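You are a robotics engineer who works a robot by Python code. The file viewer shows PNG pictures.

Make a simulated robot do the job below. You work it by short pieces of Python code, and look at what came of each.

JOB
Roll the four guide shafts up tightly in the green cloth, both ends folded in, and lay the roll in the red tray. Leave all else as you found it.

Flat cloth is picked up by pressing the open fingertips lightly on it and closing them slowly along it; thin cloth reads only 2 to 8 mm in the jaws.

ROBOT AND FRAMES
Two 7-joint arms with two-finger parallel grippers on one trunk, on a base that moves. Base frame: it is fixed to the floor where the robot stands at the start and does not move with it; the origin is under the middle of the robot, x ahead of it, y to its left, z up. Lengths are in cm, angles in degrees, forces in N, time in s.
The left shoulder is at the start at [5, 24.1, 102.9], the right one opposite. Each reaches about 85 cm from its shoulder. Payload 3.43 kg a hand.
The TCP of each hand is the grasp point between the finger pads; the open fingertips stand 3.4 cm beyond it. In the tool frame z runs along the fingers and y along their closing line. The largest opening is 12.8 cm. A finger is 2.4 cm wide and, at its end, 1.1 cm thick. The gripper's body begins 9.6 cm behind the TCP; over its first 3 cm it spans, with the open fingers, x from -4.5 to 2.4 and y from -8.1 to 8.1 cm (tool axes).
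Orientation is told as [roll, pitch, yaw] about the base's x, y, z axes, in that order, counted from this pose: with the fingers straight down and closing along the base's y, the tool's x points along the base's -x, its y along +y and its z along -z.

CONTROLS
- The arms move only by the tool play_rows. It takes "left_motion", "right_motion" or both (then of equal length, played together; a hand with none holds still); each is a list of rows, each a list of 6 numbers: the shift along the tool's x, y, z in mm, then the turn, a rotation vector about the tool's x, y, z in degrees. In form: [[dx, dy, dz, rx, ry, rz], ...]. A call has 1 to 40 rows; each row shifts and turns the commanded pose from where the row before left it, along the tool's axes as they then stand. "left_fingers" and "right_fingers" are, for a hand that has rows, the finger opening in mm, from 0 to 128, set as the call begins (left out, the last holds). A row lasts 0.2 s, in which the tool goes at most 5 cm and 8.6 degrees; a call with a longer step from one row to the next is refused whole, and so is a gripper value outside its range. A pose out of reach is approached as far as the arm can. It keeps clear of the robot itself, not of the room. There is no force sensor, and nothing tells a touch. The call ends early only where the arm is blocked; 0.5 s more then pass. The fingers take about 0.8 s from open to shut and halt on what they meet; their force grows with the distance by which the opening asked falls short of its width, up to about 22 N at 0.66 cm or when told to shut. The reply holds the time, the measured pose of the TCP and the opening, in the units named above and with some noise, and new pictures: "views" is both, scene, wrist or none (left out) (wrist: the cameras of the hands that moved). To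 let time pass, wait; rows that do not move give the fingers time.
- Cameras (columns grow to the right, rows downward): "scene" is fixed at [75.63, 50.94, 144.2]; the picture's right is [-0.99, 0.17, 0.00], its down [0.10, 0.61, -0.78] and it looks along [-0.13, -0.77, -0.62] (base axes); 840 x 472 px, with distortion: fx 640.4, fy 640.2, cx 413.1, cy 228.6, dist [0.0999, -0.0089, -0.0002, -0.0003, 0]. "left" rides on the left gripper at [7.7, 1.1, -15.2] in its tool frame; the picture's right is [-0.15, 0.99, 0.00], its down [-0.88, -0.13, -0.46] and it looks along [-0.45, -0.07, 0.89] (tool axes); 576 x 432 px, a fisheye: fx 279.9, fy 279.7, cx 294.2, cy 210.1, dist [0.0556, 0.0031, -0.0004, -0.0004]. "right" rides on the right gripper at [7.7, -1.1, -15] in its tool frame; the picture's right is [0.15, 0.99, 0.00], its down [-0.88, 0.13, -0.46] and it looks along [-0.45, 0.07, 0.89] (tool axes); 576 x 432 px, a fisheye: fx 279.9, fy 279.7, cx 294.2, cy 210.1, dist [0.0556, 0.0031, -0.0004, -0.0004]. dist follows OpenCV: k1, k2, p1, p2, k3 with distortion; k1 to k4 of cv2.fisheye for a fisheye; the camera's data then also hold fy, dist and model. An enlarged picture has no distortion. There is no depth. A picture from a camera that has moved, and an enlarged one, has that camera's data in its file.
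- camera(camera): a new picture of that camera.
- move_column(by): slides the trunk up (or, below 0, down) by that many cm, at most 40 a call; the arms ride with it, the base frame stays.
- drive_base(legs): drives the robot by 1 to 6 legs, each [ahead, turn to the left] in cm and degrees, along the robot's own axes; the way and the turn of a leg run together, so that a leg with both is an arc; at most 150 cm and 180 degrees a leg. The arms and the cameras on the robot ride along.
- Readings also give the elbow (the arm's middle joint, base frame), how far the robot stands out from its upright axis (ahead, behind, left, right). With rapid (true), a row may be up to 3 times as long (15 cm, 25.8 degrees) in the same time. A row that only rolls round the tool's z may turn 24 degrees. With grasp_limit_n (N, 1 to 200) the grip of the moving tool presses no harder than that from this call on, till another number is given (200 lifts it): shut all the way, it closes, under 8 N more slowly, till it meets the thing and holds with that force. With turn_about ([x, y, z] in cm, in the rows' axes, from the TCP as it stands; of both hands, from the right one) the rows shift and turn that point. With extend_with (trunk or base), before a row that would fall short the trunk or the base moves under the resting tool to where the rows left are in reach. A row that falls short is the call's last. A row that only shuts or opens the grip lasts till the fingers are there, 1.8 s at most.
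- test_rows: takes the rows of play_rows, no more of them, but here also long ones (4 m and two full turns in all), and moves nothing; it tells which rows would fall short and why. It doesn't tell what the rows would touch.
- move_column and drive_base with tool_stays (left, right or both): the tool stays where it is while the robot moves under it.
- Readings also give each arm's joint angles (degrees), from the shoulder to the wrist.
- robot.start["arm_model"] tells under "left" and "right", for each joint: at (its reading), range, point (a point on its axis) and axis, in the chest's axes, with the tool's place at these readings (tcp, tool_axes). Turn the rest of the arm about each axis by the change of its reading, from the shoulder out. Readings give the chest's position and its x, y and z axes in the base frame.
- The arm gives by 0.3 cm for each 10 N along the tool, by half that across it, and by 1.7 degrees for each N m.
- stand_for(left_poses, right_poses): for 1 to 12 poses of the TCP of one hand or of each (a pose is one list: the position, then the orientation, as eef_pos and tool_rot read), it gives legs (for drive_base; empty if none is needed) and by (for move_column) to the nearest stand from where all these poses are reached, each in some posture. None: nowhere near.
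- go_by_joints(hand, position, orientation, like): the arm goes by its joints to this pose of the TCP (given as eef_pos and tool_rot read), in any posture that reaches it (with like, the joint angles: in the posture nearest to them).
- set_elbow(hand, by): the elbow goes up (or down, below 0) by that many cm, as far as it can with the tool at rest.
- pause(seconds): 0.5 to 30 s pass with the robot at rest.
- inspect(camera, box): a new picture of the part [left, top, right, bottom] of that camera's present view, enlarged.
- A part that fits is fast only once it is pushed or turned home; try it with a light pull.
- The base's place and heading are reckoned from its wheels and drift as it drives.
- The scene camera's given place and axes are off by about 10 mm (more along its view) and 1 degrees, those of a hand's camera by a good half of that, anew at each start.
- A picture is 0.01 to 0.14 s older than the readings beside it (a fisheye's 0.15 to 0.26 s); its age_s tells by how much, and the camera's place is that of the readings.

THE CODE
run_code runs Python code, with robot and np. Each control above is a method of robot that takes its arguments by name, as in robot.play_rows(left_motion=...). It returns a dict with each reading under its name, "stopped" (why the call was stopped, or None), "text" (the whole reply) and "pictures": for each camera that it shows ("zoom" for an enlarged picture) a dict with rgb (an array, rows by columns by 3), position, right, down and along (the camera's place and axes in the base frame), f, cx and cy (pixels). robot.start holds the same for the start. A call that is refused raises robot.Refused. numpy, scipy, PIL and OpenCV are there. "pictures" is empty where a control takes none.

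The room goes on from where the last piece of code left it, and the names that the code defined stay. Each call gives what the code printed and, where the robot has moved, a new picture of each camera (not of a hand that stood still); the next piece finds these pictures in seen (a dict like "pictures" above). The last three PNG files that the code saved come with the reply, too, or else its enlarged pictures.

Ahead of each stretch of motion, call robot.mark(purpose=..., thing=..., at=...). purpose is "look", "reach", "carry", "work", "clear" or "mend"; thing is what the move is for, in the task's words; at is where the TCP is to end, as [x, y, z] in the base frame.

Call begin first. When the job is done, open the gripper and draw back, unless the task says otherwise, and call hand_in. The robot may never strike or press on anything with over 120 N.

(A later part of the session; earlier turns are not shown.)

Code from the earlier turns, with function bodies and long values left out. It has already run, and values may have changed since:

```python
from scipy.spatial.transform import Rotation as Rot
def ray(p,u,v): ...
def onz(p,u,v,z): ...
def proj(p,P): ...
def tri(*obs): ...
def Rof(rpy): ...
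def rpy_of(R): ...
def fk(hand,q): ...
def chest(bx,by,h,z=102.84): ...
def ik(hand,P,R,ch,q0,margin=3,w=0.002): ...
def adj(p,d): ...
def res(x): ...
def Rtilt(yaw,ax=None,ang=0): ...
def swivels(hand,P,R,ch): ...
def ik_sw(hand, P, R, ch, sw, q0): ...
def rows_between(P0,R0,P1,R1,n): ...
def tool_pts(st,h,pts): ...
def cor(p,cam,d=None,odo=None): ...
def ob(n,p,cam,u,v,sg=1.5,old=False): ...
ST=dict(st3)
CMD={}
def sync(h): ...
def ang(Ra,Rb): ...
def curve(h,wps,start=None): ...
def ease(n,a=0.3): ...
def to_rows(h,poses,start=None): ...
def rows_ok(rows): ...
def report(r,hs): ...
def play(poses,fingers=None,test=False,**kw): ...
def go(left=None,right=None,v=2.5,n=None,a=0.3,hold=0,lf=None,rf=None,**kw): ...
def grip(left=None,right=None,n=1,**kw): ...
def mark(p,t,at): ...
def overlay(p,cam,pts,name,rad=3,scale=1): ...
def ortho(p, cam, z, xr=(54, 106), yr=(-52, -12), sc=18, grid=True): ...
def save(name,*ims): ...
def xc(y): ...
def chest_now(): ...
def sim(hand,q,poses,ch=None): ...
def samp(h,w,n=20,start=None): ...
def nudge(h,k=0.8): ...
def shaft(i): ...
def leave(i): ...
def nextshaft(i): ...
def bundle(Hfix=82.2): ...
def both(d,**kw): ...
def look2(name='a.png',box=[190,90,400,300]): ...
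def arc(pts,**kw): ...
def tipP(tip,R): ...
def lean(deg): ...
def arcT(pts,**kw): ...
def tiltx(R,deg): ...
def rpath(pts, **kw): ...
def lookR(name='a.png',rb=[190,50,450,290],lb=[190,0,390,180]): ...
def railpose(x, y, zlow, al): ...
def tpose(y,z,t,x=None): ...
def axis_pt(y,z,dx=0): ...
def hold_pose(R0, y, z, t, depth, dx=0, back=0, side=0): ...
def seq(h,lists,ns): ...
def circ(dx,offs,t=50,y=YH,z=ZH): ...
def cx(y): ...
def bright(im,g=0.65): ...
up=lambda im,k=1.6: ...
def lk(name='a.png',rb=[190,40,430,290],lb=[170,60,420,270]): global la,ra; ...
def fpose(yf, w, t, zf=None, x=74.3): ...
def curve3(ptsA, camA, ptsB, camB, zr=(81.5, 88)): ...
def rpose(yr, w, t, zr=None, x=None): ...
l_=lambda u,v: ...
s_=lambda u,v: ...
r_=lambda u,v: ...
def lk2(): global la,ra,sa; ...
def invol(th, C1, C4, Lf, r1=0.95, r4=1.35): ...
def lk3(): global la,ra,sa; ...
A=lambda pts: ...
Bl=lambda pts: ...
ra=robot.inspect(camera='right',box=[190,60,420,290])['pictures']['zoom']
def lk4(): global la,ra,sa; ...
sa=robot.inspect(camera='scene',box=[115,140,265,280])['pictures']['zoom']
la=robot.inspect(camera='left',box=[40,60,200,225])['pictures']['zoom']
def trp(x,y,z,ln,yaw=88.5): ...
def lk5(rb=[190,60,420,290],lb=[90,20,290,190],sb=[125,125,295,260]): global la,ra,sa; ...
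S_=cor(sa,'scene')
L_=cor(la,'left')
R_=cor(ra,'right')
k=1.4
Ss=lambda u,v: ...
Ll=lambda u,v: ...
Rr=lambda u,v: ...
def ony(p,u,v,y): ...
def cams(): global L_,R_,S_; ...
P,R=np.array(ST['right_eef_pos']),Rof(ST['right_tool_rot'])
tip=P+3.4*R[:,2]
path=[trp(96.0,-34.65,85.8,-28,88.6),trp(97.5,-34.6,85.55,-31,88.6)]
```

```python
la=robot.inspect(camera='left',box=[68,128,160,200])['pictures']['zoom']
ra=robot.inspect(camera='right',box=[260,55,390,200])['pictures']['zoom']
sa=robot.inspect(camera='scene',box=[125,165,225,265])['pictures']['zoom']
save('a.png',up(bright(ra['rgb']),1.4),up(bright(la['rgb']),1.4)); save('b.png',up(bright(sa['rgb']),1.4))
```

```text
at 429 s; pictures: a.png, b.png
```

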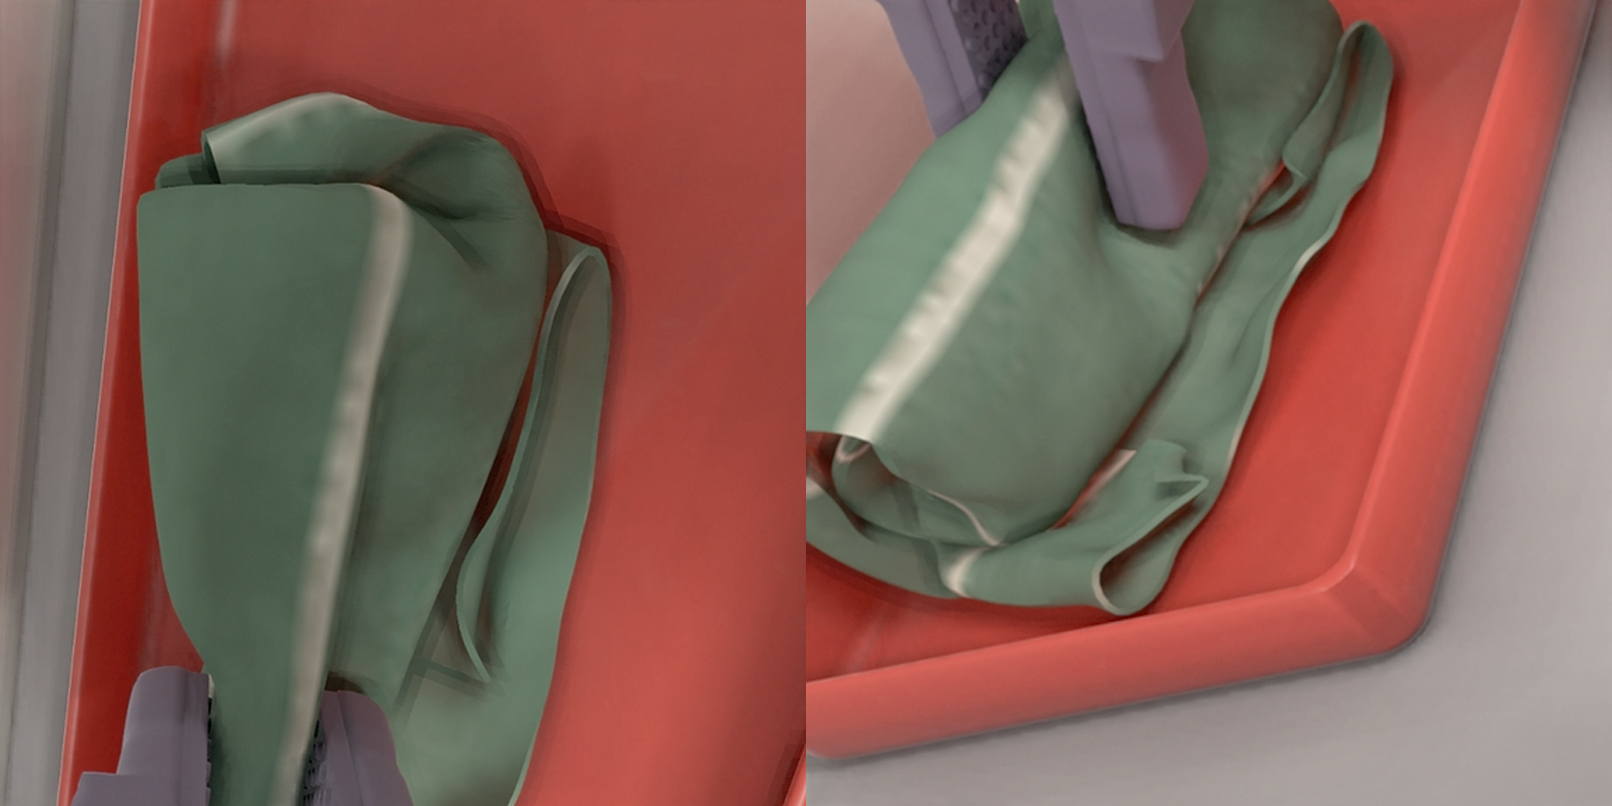

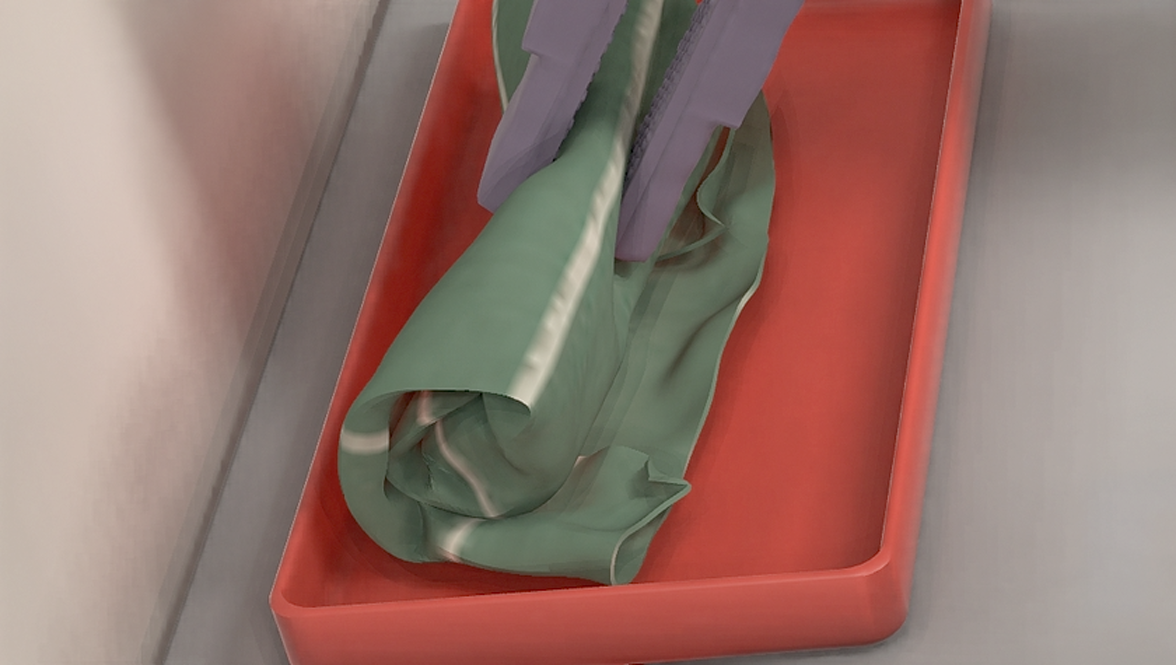

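```python
cams()
A=lambda pts:[(u/k,v/k) for u,v in pts]; Bl=lambda pts:[((u-806)/k,v/k) for u,v in pts]
edgeR=[(609,290),(603,380),(592,480),(580,560),(555,660),(540,740),(522,800)]
edgeL=[(1392,65),(1383,130),(1368,180),(1345,210),(1330,240),(1295,285),(1272,330),(1262,380),(1238,430),(1228,470),(1205,510),(1175,560),(1160,595)]
print('edge',curve3(A(edgeR),R_,Bl(edgeL),L_,zr=(81.5,85)))
print('edge L->S',curve3(Bl(edgeL[3:]),L_,A([(768,130),(775,190),(769,240),(755,290),(730,335),(715,390),(700,440),(685,480),(660,525),(635,575)]),S_,zr=(81.5,85)))
for z in (82.6,83.0): print(z,[onz(*Ll(*p),z)[:2].round(2).tolist() for p in edgeL[3:]])
print('front R',[onz(*Rr(*p),84.0)[:2].round(2).tolist() for p in [(547,260),(530,350),(500,450),(460,560),(420,655)]])
print('front L',[onz(*Ll(*p),83.7)[:2].round(2).tolist() for p in [(1340,30),(1290,140),(1245,220),(1200,290),(1180,350),(1130,430),(1085,490)]])
print('flap corner',tri(Rr(488,682),Ll(1251,222)),'+y flap tip',tri(Ss(690,487),Ll(1207,483)))
P,R=np.array(ST['right_eef_pos']),Rof(ST['right_tool_rot']); tip=P+3.4*R[:,2]; print('tip',tip)
for t in (-1,1):
  for o in (0.755,1.85):
    c=tip+o*R[:,1]+t*1.2*R[:,0]; print(c,proj(L_,c)[0]*k+[806,0],proj(R_,c)[0]*k)
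```

```text
edge [[ 94.2  -41.97  83.12   1.06]
 [ 93.94 -40.82  83.26   0.14]
 [ 93.76 -39.46  83.22   0.27]
 [ 93.63 -38.32  83.26   0.21]
 [ 93.63 -36.77  83.26   0.11]
 [ 93.47 -35.58  83.58   0.18]
 [ 93.49 -34.58  83.66   0.36]]
edge L->S [[ 93.3  -35.15  83.75   0.25]
 [ 93.34 -34.06  83.8    0.17]
 [ 93.39 -32.21  84.14   0.2 ]
 [ 93.76 -31.14  83.94   0.28]
 [ 94.   -30.12  83.56   0.33]
 [ 94.12 -28.71  83.56   0.15]
 [ 94.31 -27.9   83.29   0.19]
 [ 94.42 -26.81  83.35   0.3 ]
 [ 94.77 -25.69  83.26   0.19]
 [ 95.01 -25.02  83.08   0.11]]
82.6 [[94.64, -37.06], [94.75, -36.0], [95.22, -34.58], [95.37, -33.12], [95.14, -31.45], [95.26, -29.97], [95.13, -28.78], [95.32, -27.71], [95.57, -26.44], [95.6, -25.55]]
83.0 [[94.18, -36.4], [94.28, -35.36], [94.75, -33.96], [94.89, -32.53], [94.66, -30.9], [94.78, -29.45], [94.66, -28.27], [94.84, -27.23], [95.08, -25.98], [95.11, -25.11]]
front R [[94.88, -42.23], [94.84, -41.08], [94.96, -39.7], [95.2, -38.04], [95.52, -36.47]]
front L [[95.44, -43.03], [95.56, -38.56], [95.86, -35.72], [96.26, -33.47], [96.11, -31.52], [96.49, -29.26], [96.92, -27.73]]
flap corner (array([ 95.14, -35.85,  83.46]), [0.65, 0.65]) +y flap tip (array([ 94.4 , -27.17,  83.27]), [0.32, 0.32])
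tip [ 97.59 -34.78  85.52]
[ 96.97 -33.57  85.14] [1115.85  242.05] [275.84 816.05]
[ 96.03 -33.54  84.58] [1178.79  254.25] [342.16 825.5 ]
[ 96.91 -35.96  85.13] [1153.3   170.91] [302.79 676.71]
[ 95.97 -35.94  84.57] [1213.41  183.47] [372.35 687.2 ]
at 429 s; pictures: none, as the robot has not moved
```

```python
def lpose(x,y,zlow,al,yw=22,ro=0):
    R0=railpose(0,0,0,al)[1]
    R=Rot.from_euler('z',yw+4.3,degrees=True).as_matrix()@R0@Rot.from_euler('z',ro,degrees=True).as_matrix()
    tip=np.array([x,y,zlow])+1.2*R[:,0]
    return (tipP(tip,R),R)
for ro in (0,8,-8): 
    R=lpose(0,0,0,42,22,ro)[1]; print(ro,R[:,2],R[:,1],R[:,0])
pl=[lpose(81,-18.5,89.5,35,8),lpose(89.5,-25,89.0,40,19,4),lpose(93.5,-30.9,86.3,42,22,8),lpose(94.2,-32.3,84.9,42,22,8),lpose(94.25,-32.4,82.6,42,22,8)]
f,Lc=curve('left',pl); ps=[f(t) for t in np.linspace(0,1,25)[1:]]
q=ST['left_joint angles']
for i in range(0,24,4):
    q,E=sim('left',q,ps[i:i+4]); P,R=ps[i+3]; print(P+3.4*R[:,2],np.round(q),E[-1],'cam',P+R@[7.7,1.1,-15.2])
t=robot.test_rows(left_motion=to_rows('left',ps)); print(t['text'])
P,R=CMD['right']
for c in [(-4.5,6.6,-9.6),(-4.5,0,-9.6),(-4.5,-6.6,-9.6),(-4.5,0,-18),(-2.4,6.6,-9.6)]: print(P+R@np.array(c))
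```

```text
0 [ 0.28 -0.69 -0.67] [-0.93 -0.37 -0.  ] [ 0.25 -0.62  0.74]
8 [ 0.28 -0.69 -0.67] [-0.95 -0.28 -0.1 ] [ 0.12 -0.67  0.74]
-8 [ 0.28 -0.69 -0.67] [-0.88 -0.46  0.1 ] [ 0.38 -0.56  0.74]
[ 76.32 -16.91  89.68] [ 78.  47. -86.  97. -63.  37. -44.] [ 60.44  31.72 106.43] cam [ 74.86  -5.42 106.18]
[ 81.34 -19.32  90.48] [ 84.  39. -89.  88. -67.  36. -34.] [ 62.48  28.09 108.1 ] cam [ 78.69  -8.81 107.48]
[ 86.15 -22.55  90.24] [ 86.  29. -92.  76. -70.  37. -30.] [ 64.19  22.95 109.09] cam [ 82.41 -13.18 107.7 ]
[ 90.19 -26.38  89.81] [ 88.  18. -93.  61. -72.  38. -29.] [ 64.97  16.72 109.58] cam [ 85.52 -18.17 107.62]
[ 93.14 -30.82  87.77] [ 85.   2. -90.  36. -69.  42. -40.] [ 63.9    8.44 108.09] cam [ 87.94 -23.3  105.74]
[ 94.39 -33.2   83.48] [ 80. -13. -83.   9. -65.  44. -58.] [ 60.59   0.96 106.03] cam [ 89.08 -25.83 101.48]
left hand would fall short: row 23 (row 23: the arm is stretched; short by 0.9 cm and 0.0 degrees; the last pose is in reach with the trunk moved by -10.0 cm; with extend_with the robot looks for a place from which the rows are in reach)
[ 85.26 -29.8   93.29]
[ 90.92 -29.94  96.69]
[ 96.57 -30.08 100.09]
[ 86.59 -29.83 103.89]
[ 85.21 -31.9   93.29]
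at 429 s; pictures: scene
```

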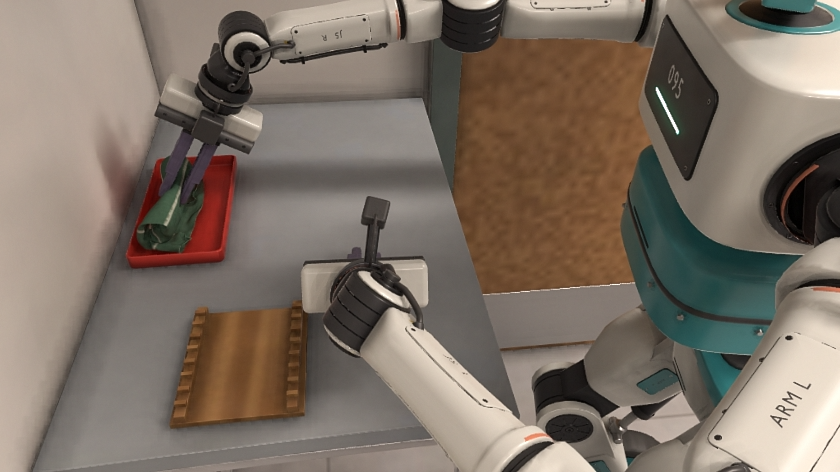

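```python
YW,SL,RO=32,40,-4
pl=[lpose(81,-18.5,89.5,34,12),lpose(89.0,-25,89.0,38,26,-2),lpose(93.0,-30.4,86.4,SL,YW,RO),lpose(93.85,-31.7,84.9,SL,YW,RO)]
f,Lc=curve('left',pl+[lpose(93.95,-31.8,82.3,SL,YW,RO)]); ps=[f(t) for t in np.linspace(0,1,25)[1:]]
q,E=sim('left',ST['left_joint angles'],ps); P,R=ps[-1]; print(np.round(q),E[-1],'cam',P+R@[7.7,1.1,-15.2])
for c in [(2.4,6.6,-9.6),(2.4,-6.6,-9.6),(-4.5,6.6,-9.6),(-4.5,-6.6,-9.6)]: print(P+R@np.array(c))
t=robot.test_rows(left_motion=to_rows('left',ps)); print(t['text'])
if 'every row' in t['text']:
    mark('reach','green cloth',pl[-1][0])
    r=go(left=pl,v=2.4,lf=0)
    lk5(rb=[270,60,430,250],lb=[200,90,380,240],sb=[120,140,280,275])
```

```text
[ 82.  -2. -97.  35. -78.  30. -11.] [ 63.07   6.51 106.1 ] cam [ 89.05 -24.85 101.12]
[ 84.68 -28.92  93.76]
[ 95.54 -21.44  93.05]
[ 81.93 -25.42  88.49]
[ 92.78 -17.94  87.78]
every row is in reach
left pos [93.08, -30.14, 88.17] err [ 0.13 -0.04  0.17] rot [5.1, 50.0, 128.1] aerr 0.5 w 0.0 elb [63.6, 7.47, 107.46] q [84.5, 0.1, -96.5, 38.7, -78.9, 32.0, -8.1]
  t 433.8 chest [23.64, -6.23, 110.88] stopped None
at 434 s; pictures: scene, left, a.png, b.png
```

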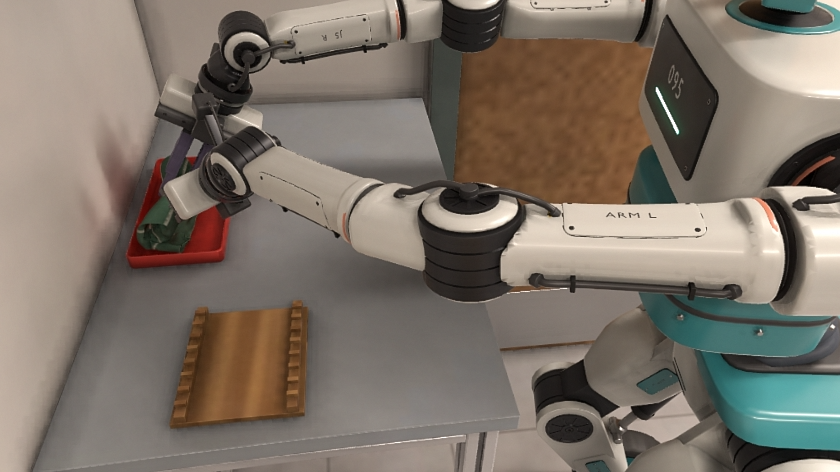

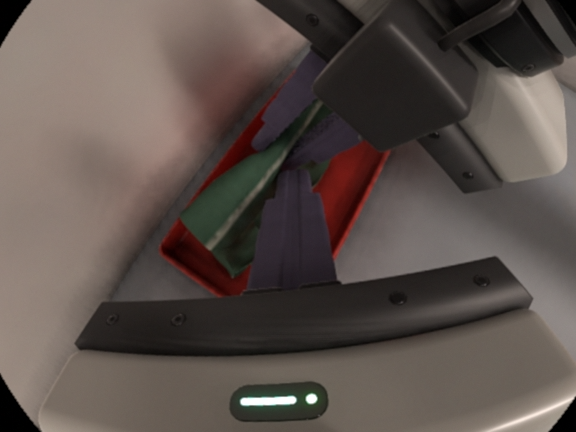

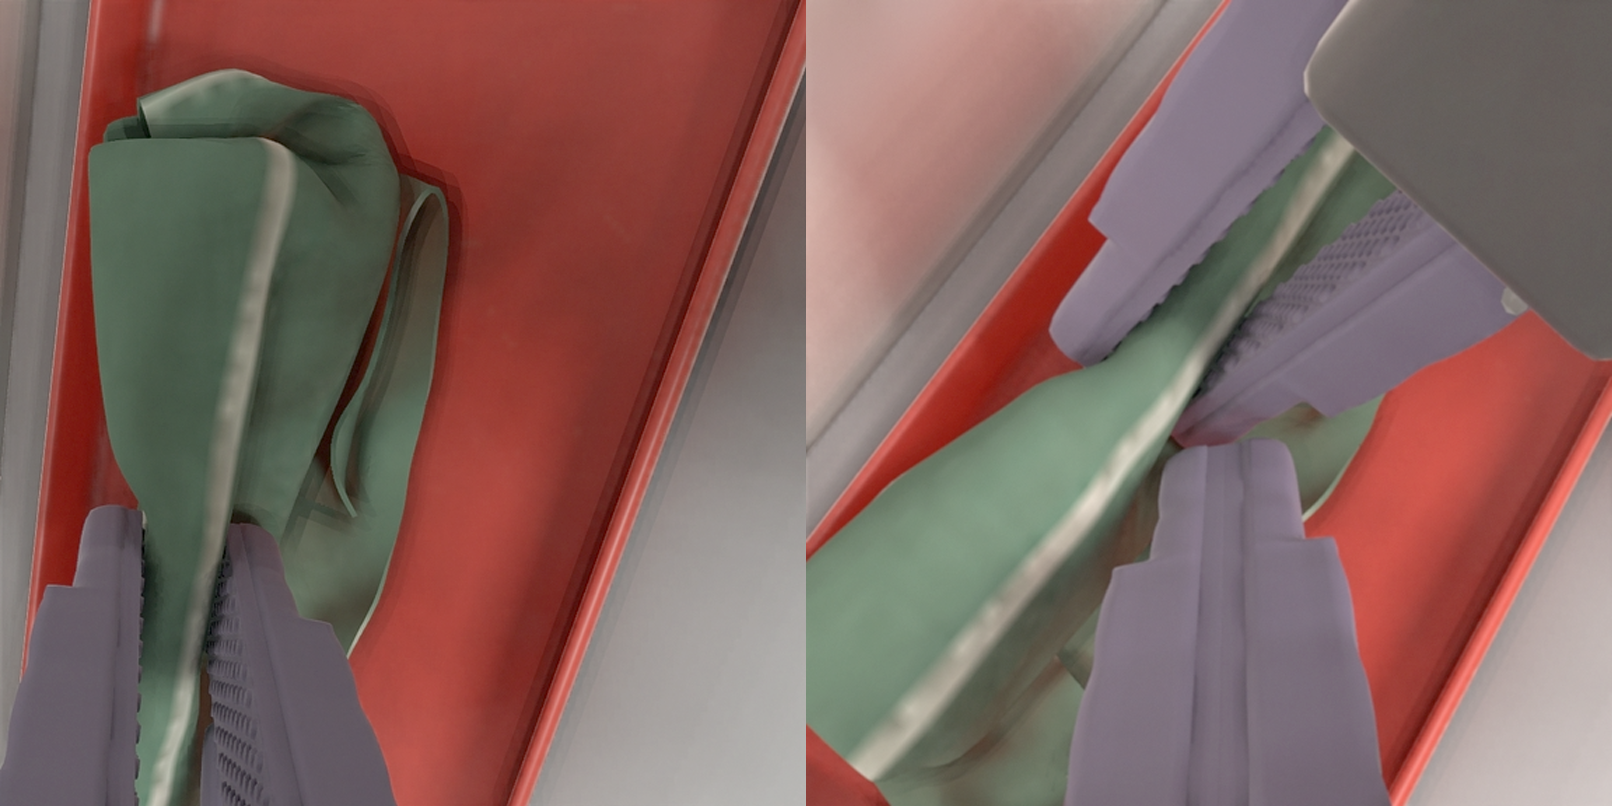

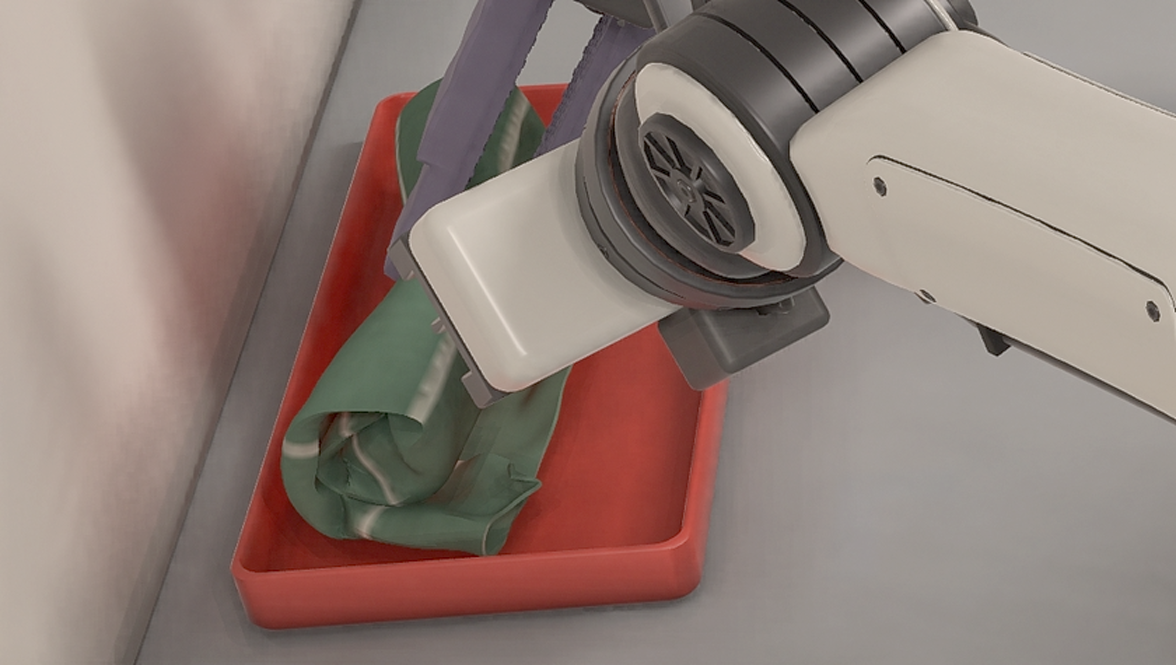

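```python
mark('reach','green cloth',lpose(93.95,-31.8,82.3,SL,YW,RO)[0])
r=go(left=[lpose(93.9,-31.8,82.3,SL,YW,RO)],n=8,a=0.25)
lk5(rb=[270,60,430,250],lb=[190,70,380,240],sb=[120,140,280,275])
```

```text
left pos [93.16, -30.05, 85.62] err [0.16 0.15 0.22] rot [5.1, 50.0, 128.4] aerr 0.3 w 0.0 elb [63.11, 6.99, 106.08] q [81.5, -1.2, -95.6, 35.6, -78.2, 30.6, -11.6]
  t 435.6 chest [23.64, -6.23, 110.89] stopped None
at 436 s; pictures: scene, left, a.png, b.png
```

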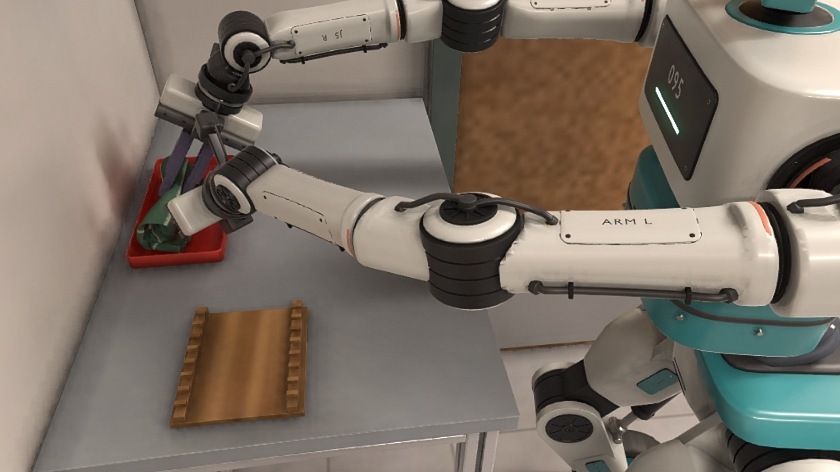

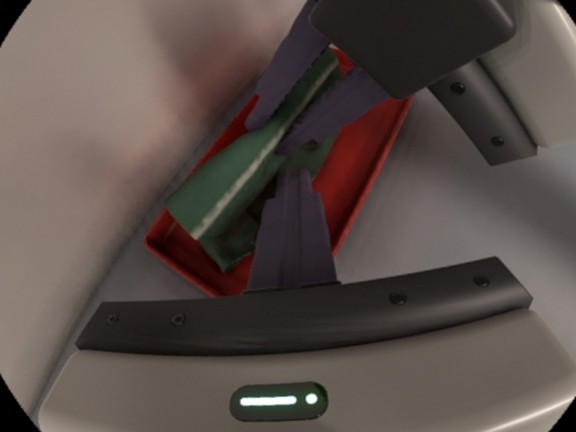

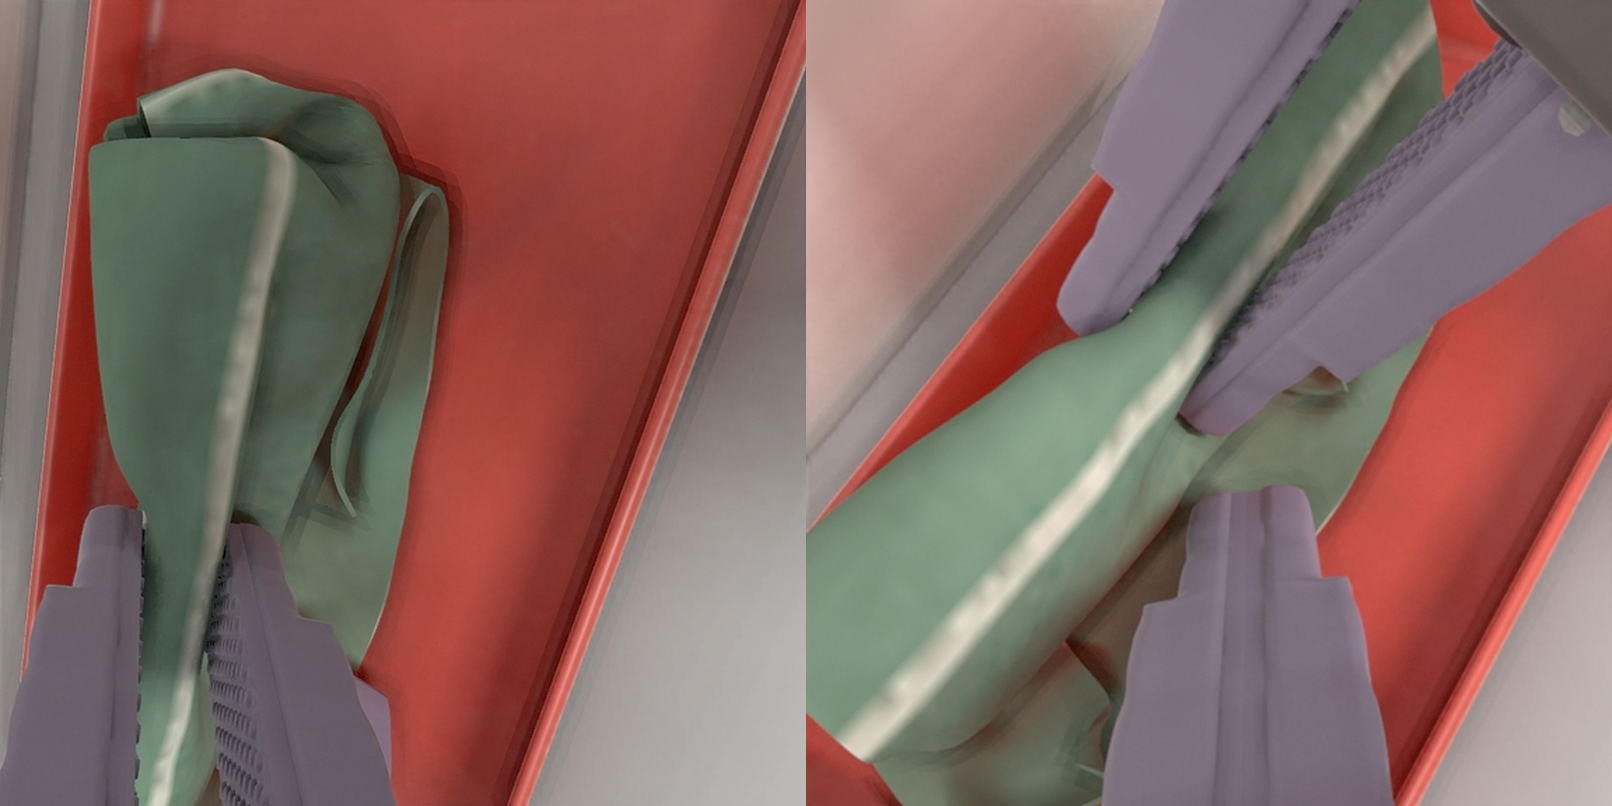

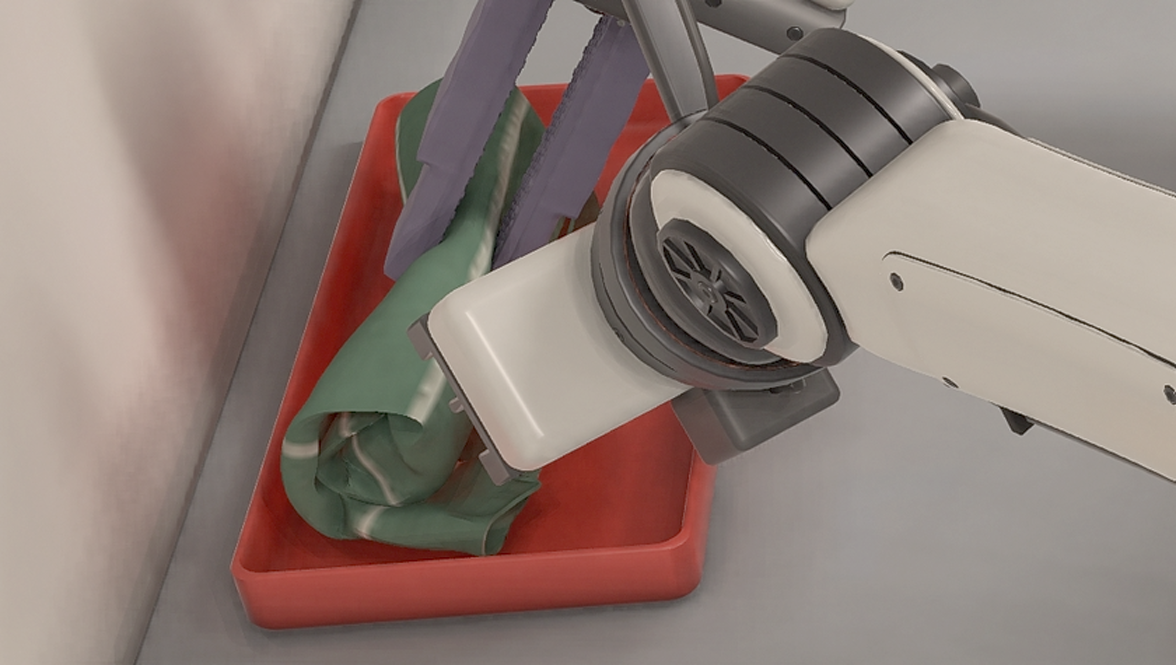

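```python
mark('work','green cloth',lpose(92.7,-31.85,82.08,SL,YW,RO)[0])
r=go(left=[lpose(93.85,-31.8,82.08,SL,YW,RO),lpose(92.6,-31.85,82.08,SL,YW,RO)],n=8,a=0.15)
lk5(rb=[270,60,430,250],lb=[170,70,380,290],sb=[120,140,280,275])
```

```text
left pos [91.98, -30.29, 85.61] err [ 0.28 -0.04  0.43] rot [4.8, 50.5, 128.3] aerr 0.7 w 0.0 elb [63.43, 8.06, 106.84] q [82.8, 1.3, -99.5, 42.6, -82.1, 27.7, -3.2]
  t 437.4 chest [23.6, -6.21, 110.89] stopped None
at 437 s; pictures: scene, left, a.png, b.png
```

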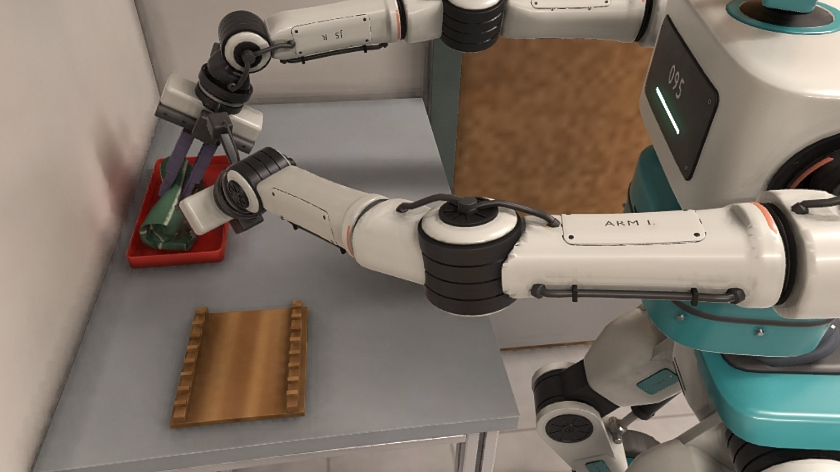

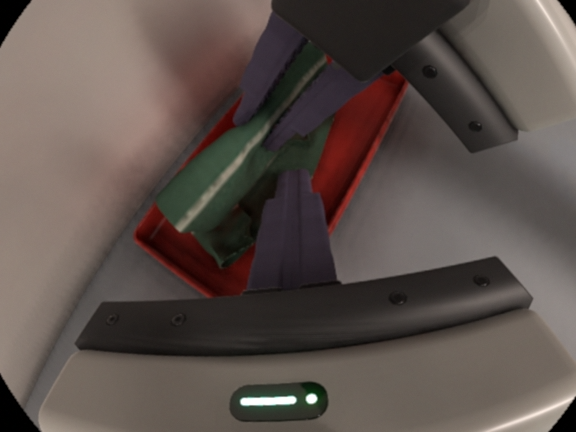

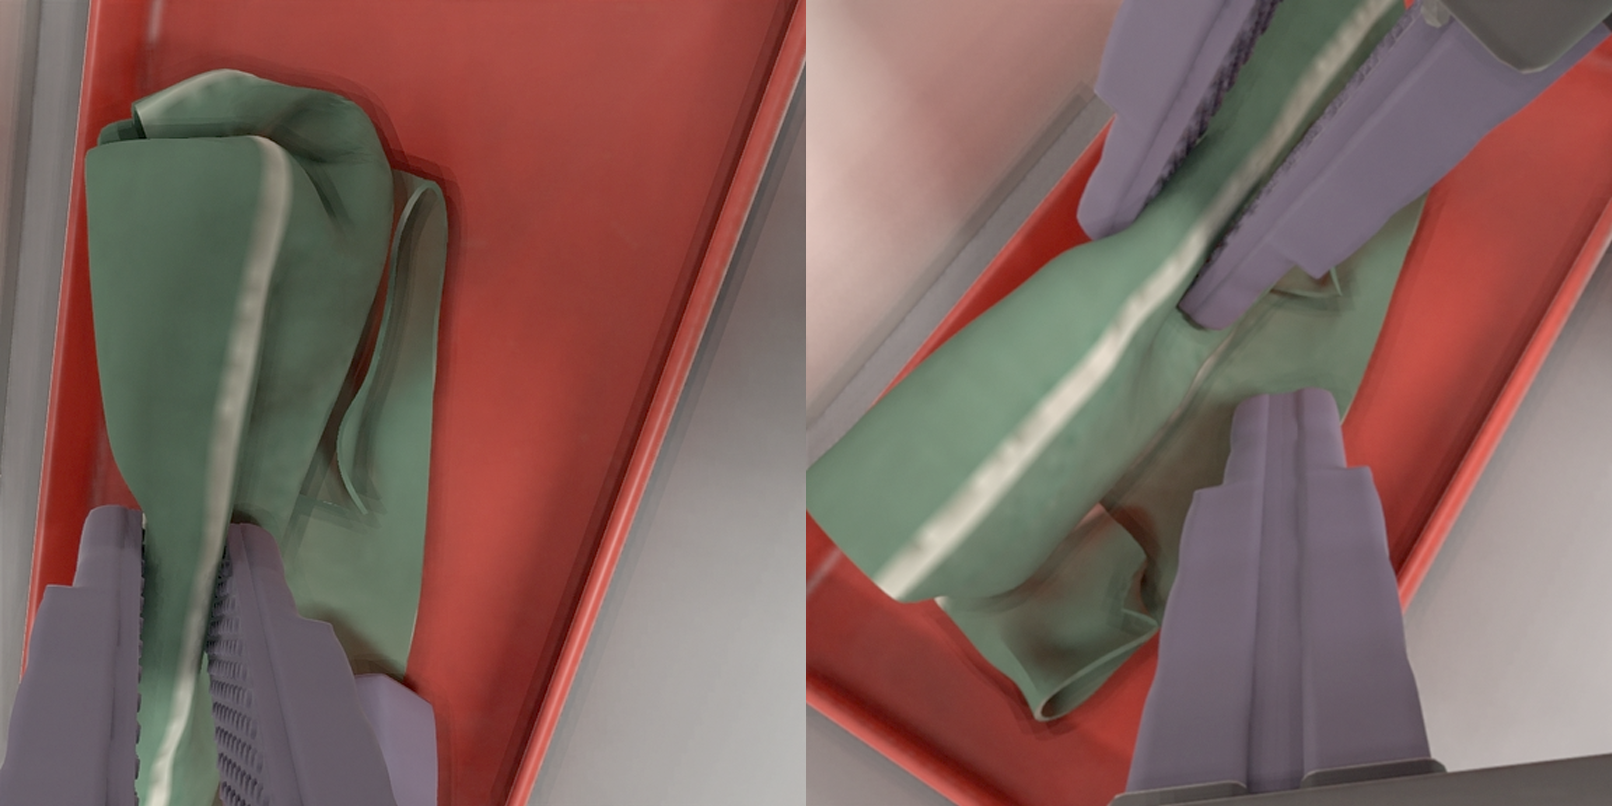

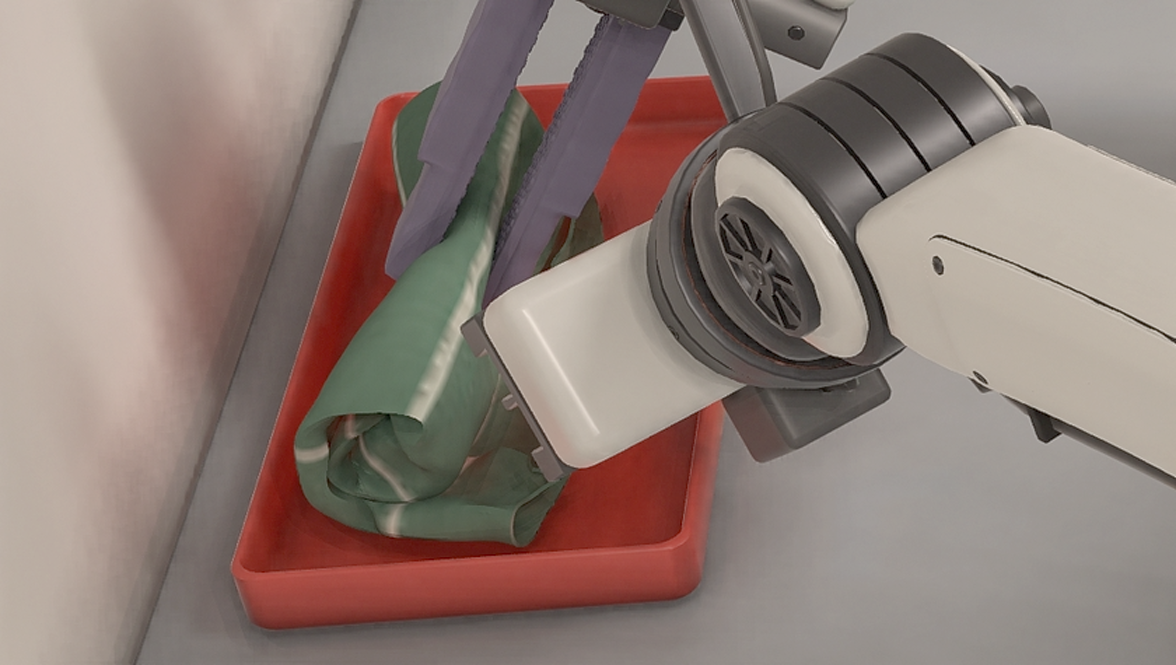

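```python
w=[trp(98.2,-34.6,85.6,-32.5,88.6)]
mark('work','roll',w[-1][0])
r=go(right=w,n=5,a=0.2)
lk5(rb=[270,60,430,250],lb=[170,70,380,290],sb=[120,140,280,275])
```

```text
right pos [96.48, -34.51, 88.42] err [ 0.11  0.05 -0.05] rot [-32.5, 0.1, 88.6] aerr 0.1 w 1.51 elb [53.6, -35.75, 110.6] q [90.9, 0.1, -108.5, 20.9, -78.1, 52.1, 100.3]
  t 439.4 chest [23.6, -6.21, 110.89] stopped None
at 439 s; pictures: scene, right, a.png, b.png
```

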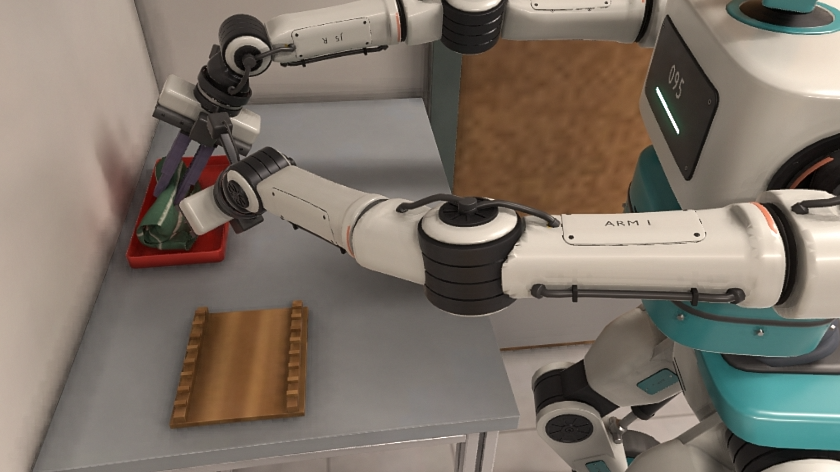

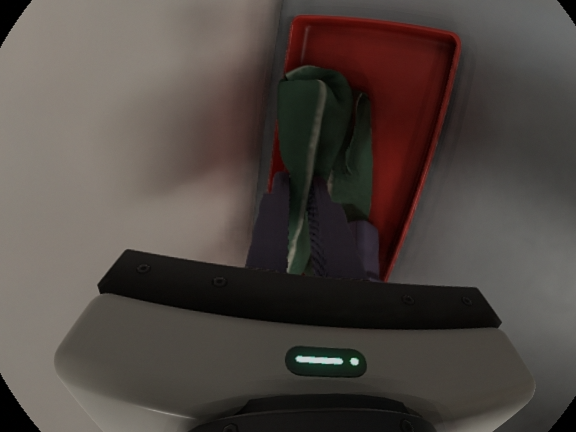

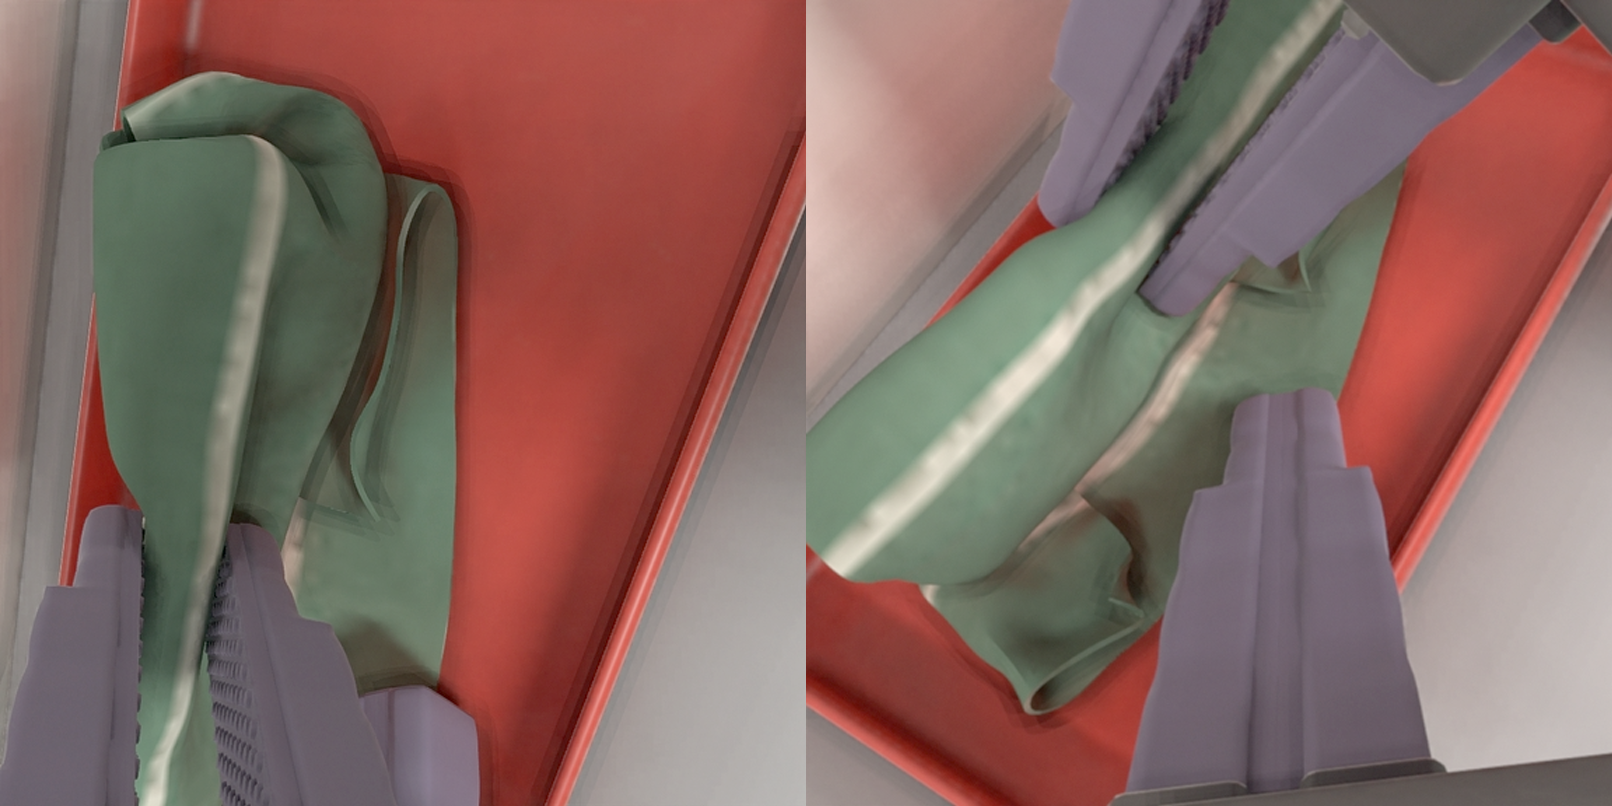

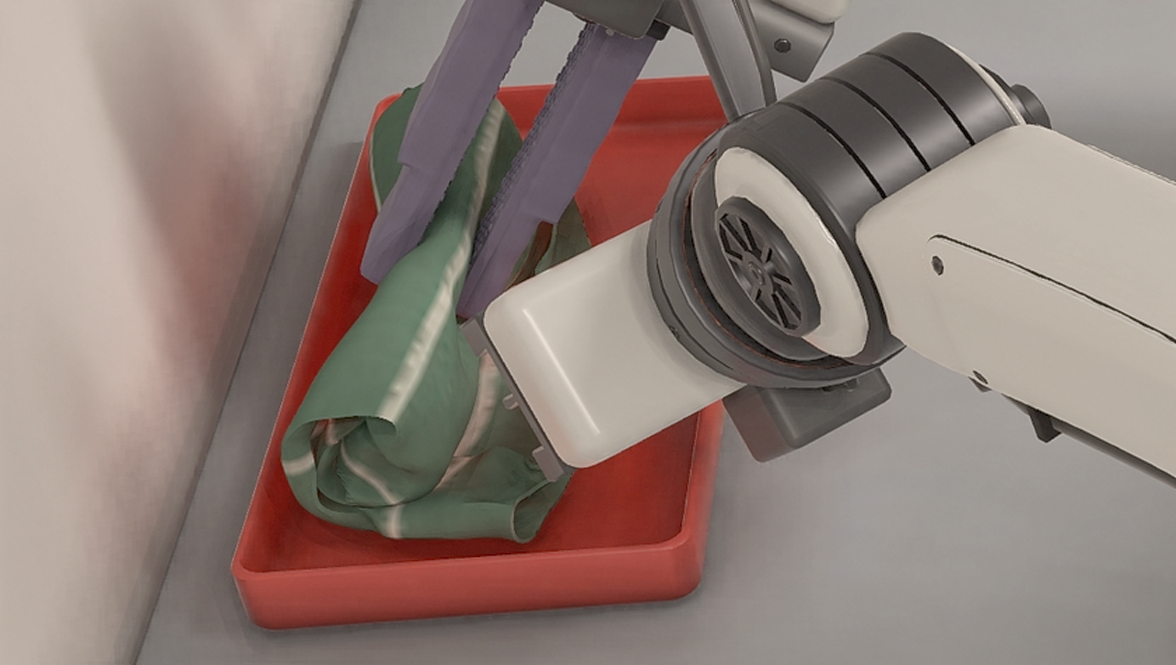

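```python
w=[trp(98.6,-34.6,85.62,-33.5,88.6)]
mark('work','roll',w[-1][0])
r=go(right=w,left=[lpose(92.1,-31.95,82.1,SL,YW,RO)],n=5,a=0.2)
lk5(rb=[270,60,430,250],lb=[170,70,380,290],sb=[120,140,280,275])
```

```text
left pos [91.42, -30.27, 85.58] err [0.22 0.08 0.38] rot [4.9, 50.4, 128.3] aerr 0.6 w 0.0 elb [63.93, 8.38, 106.77] q [83.5, 2.0, -100.8, 44.9, -83.5, 27.1, -0.1]
right pos [96.78, -34.68, 88.38] err [ 0.06 -0.13 -0.08] rot [-33.2, 0.1, 88.7] aerr 0.3 w 1.51 elb [53.75, -35.05, 110.56] q [90.1, -1.5, -107.7, 17.5, -77.5, 51.9, 98.1]
  t 440.8 chest [23.62, -6.21, 110.88] stopped None
at 441 s; pictures: scene, right, left, a.png, b.png
```

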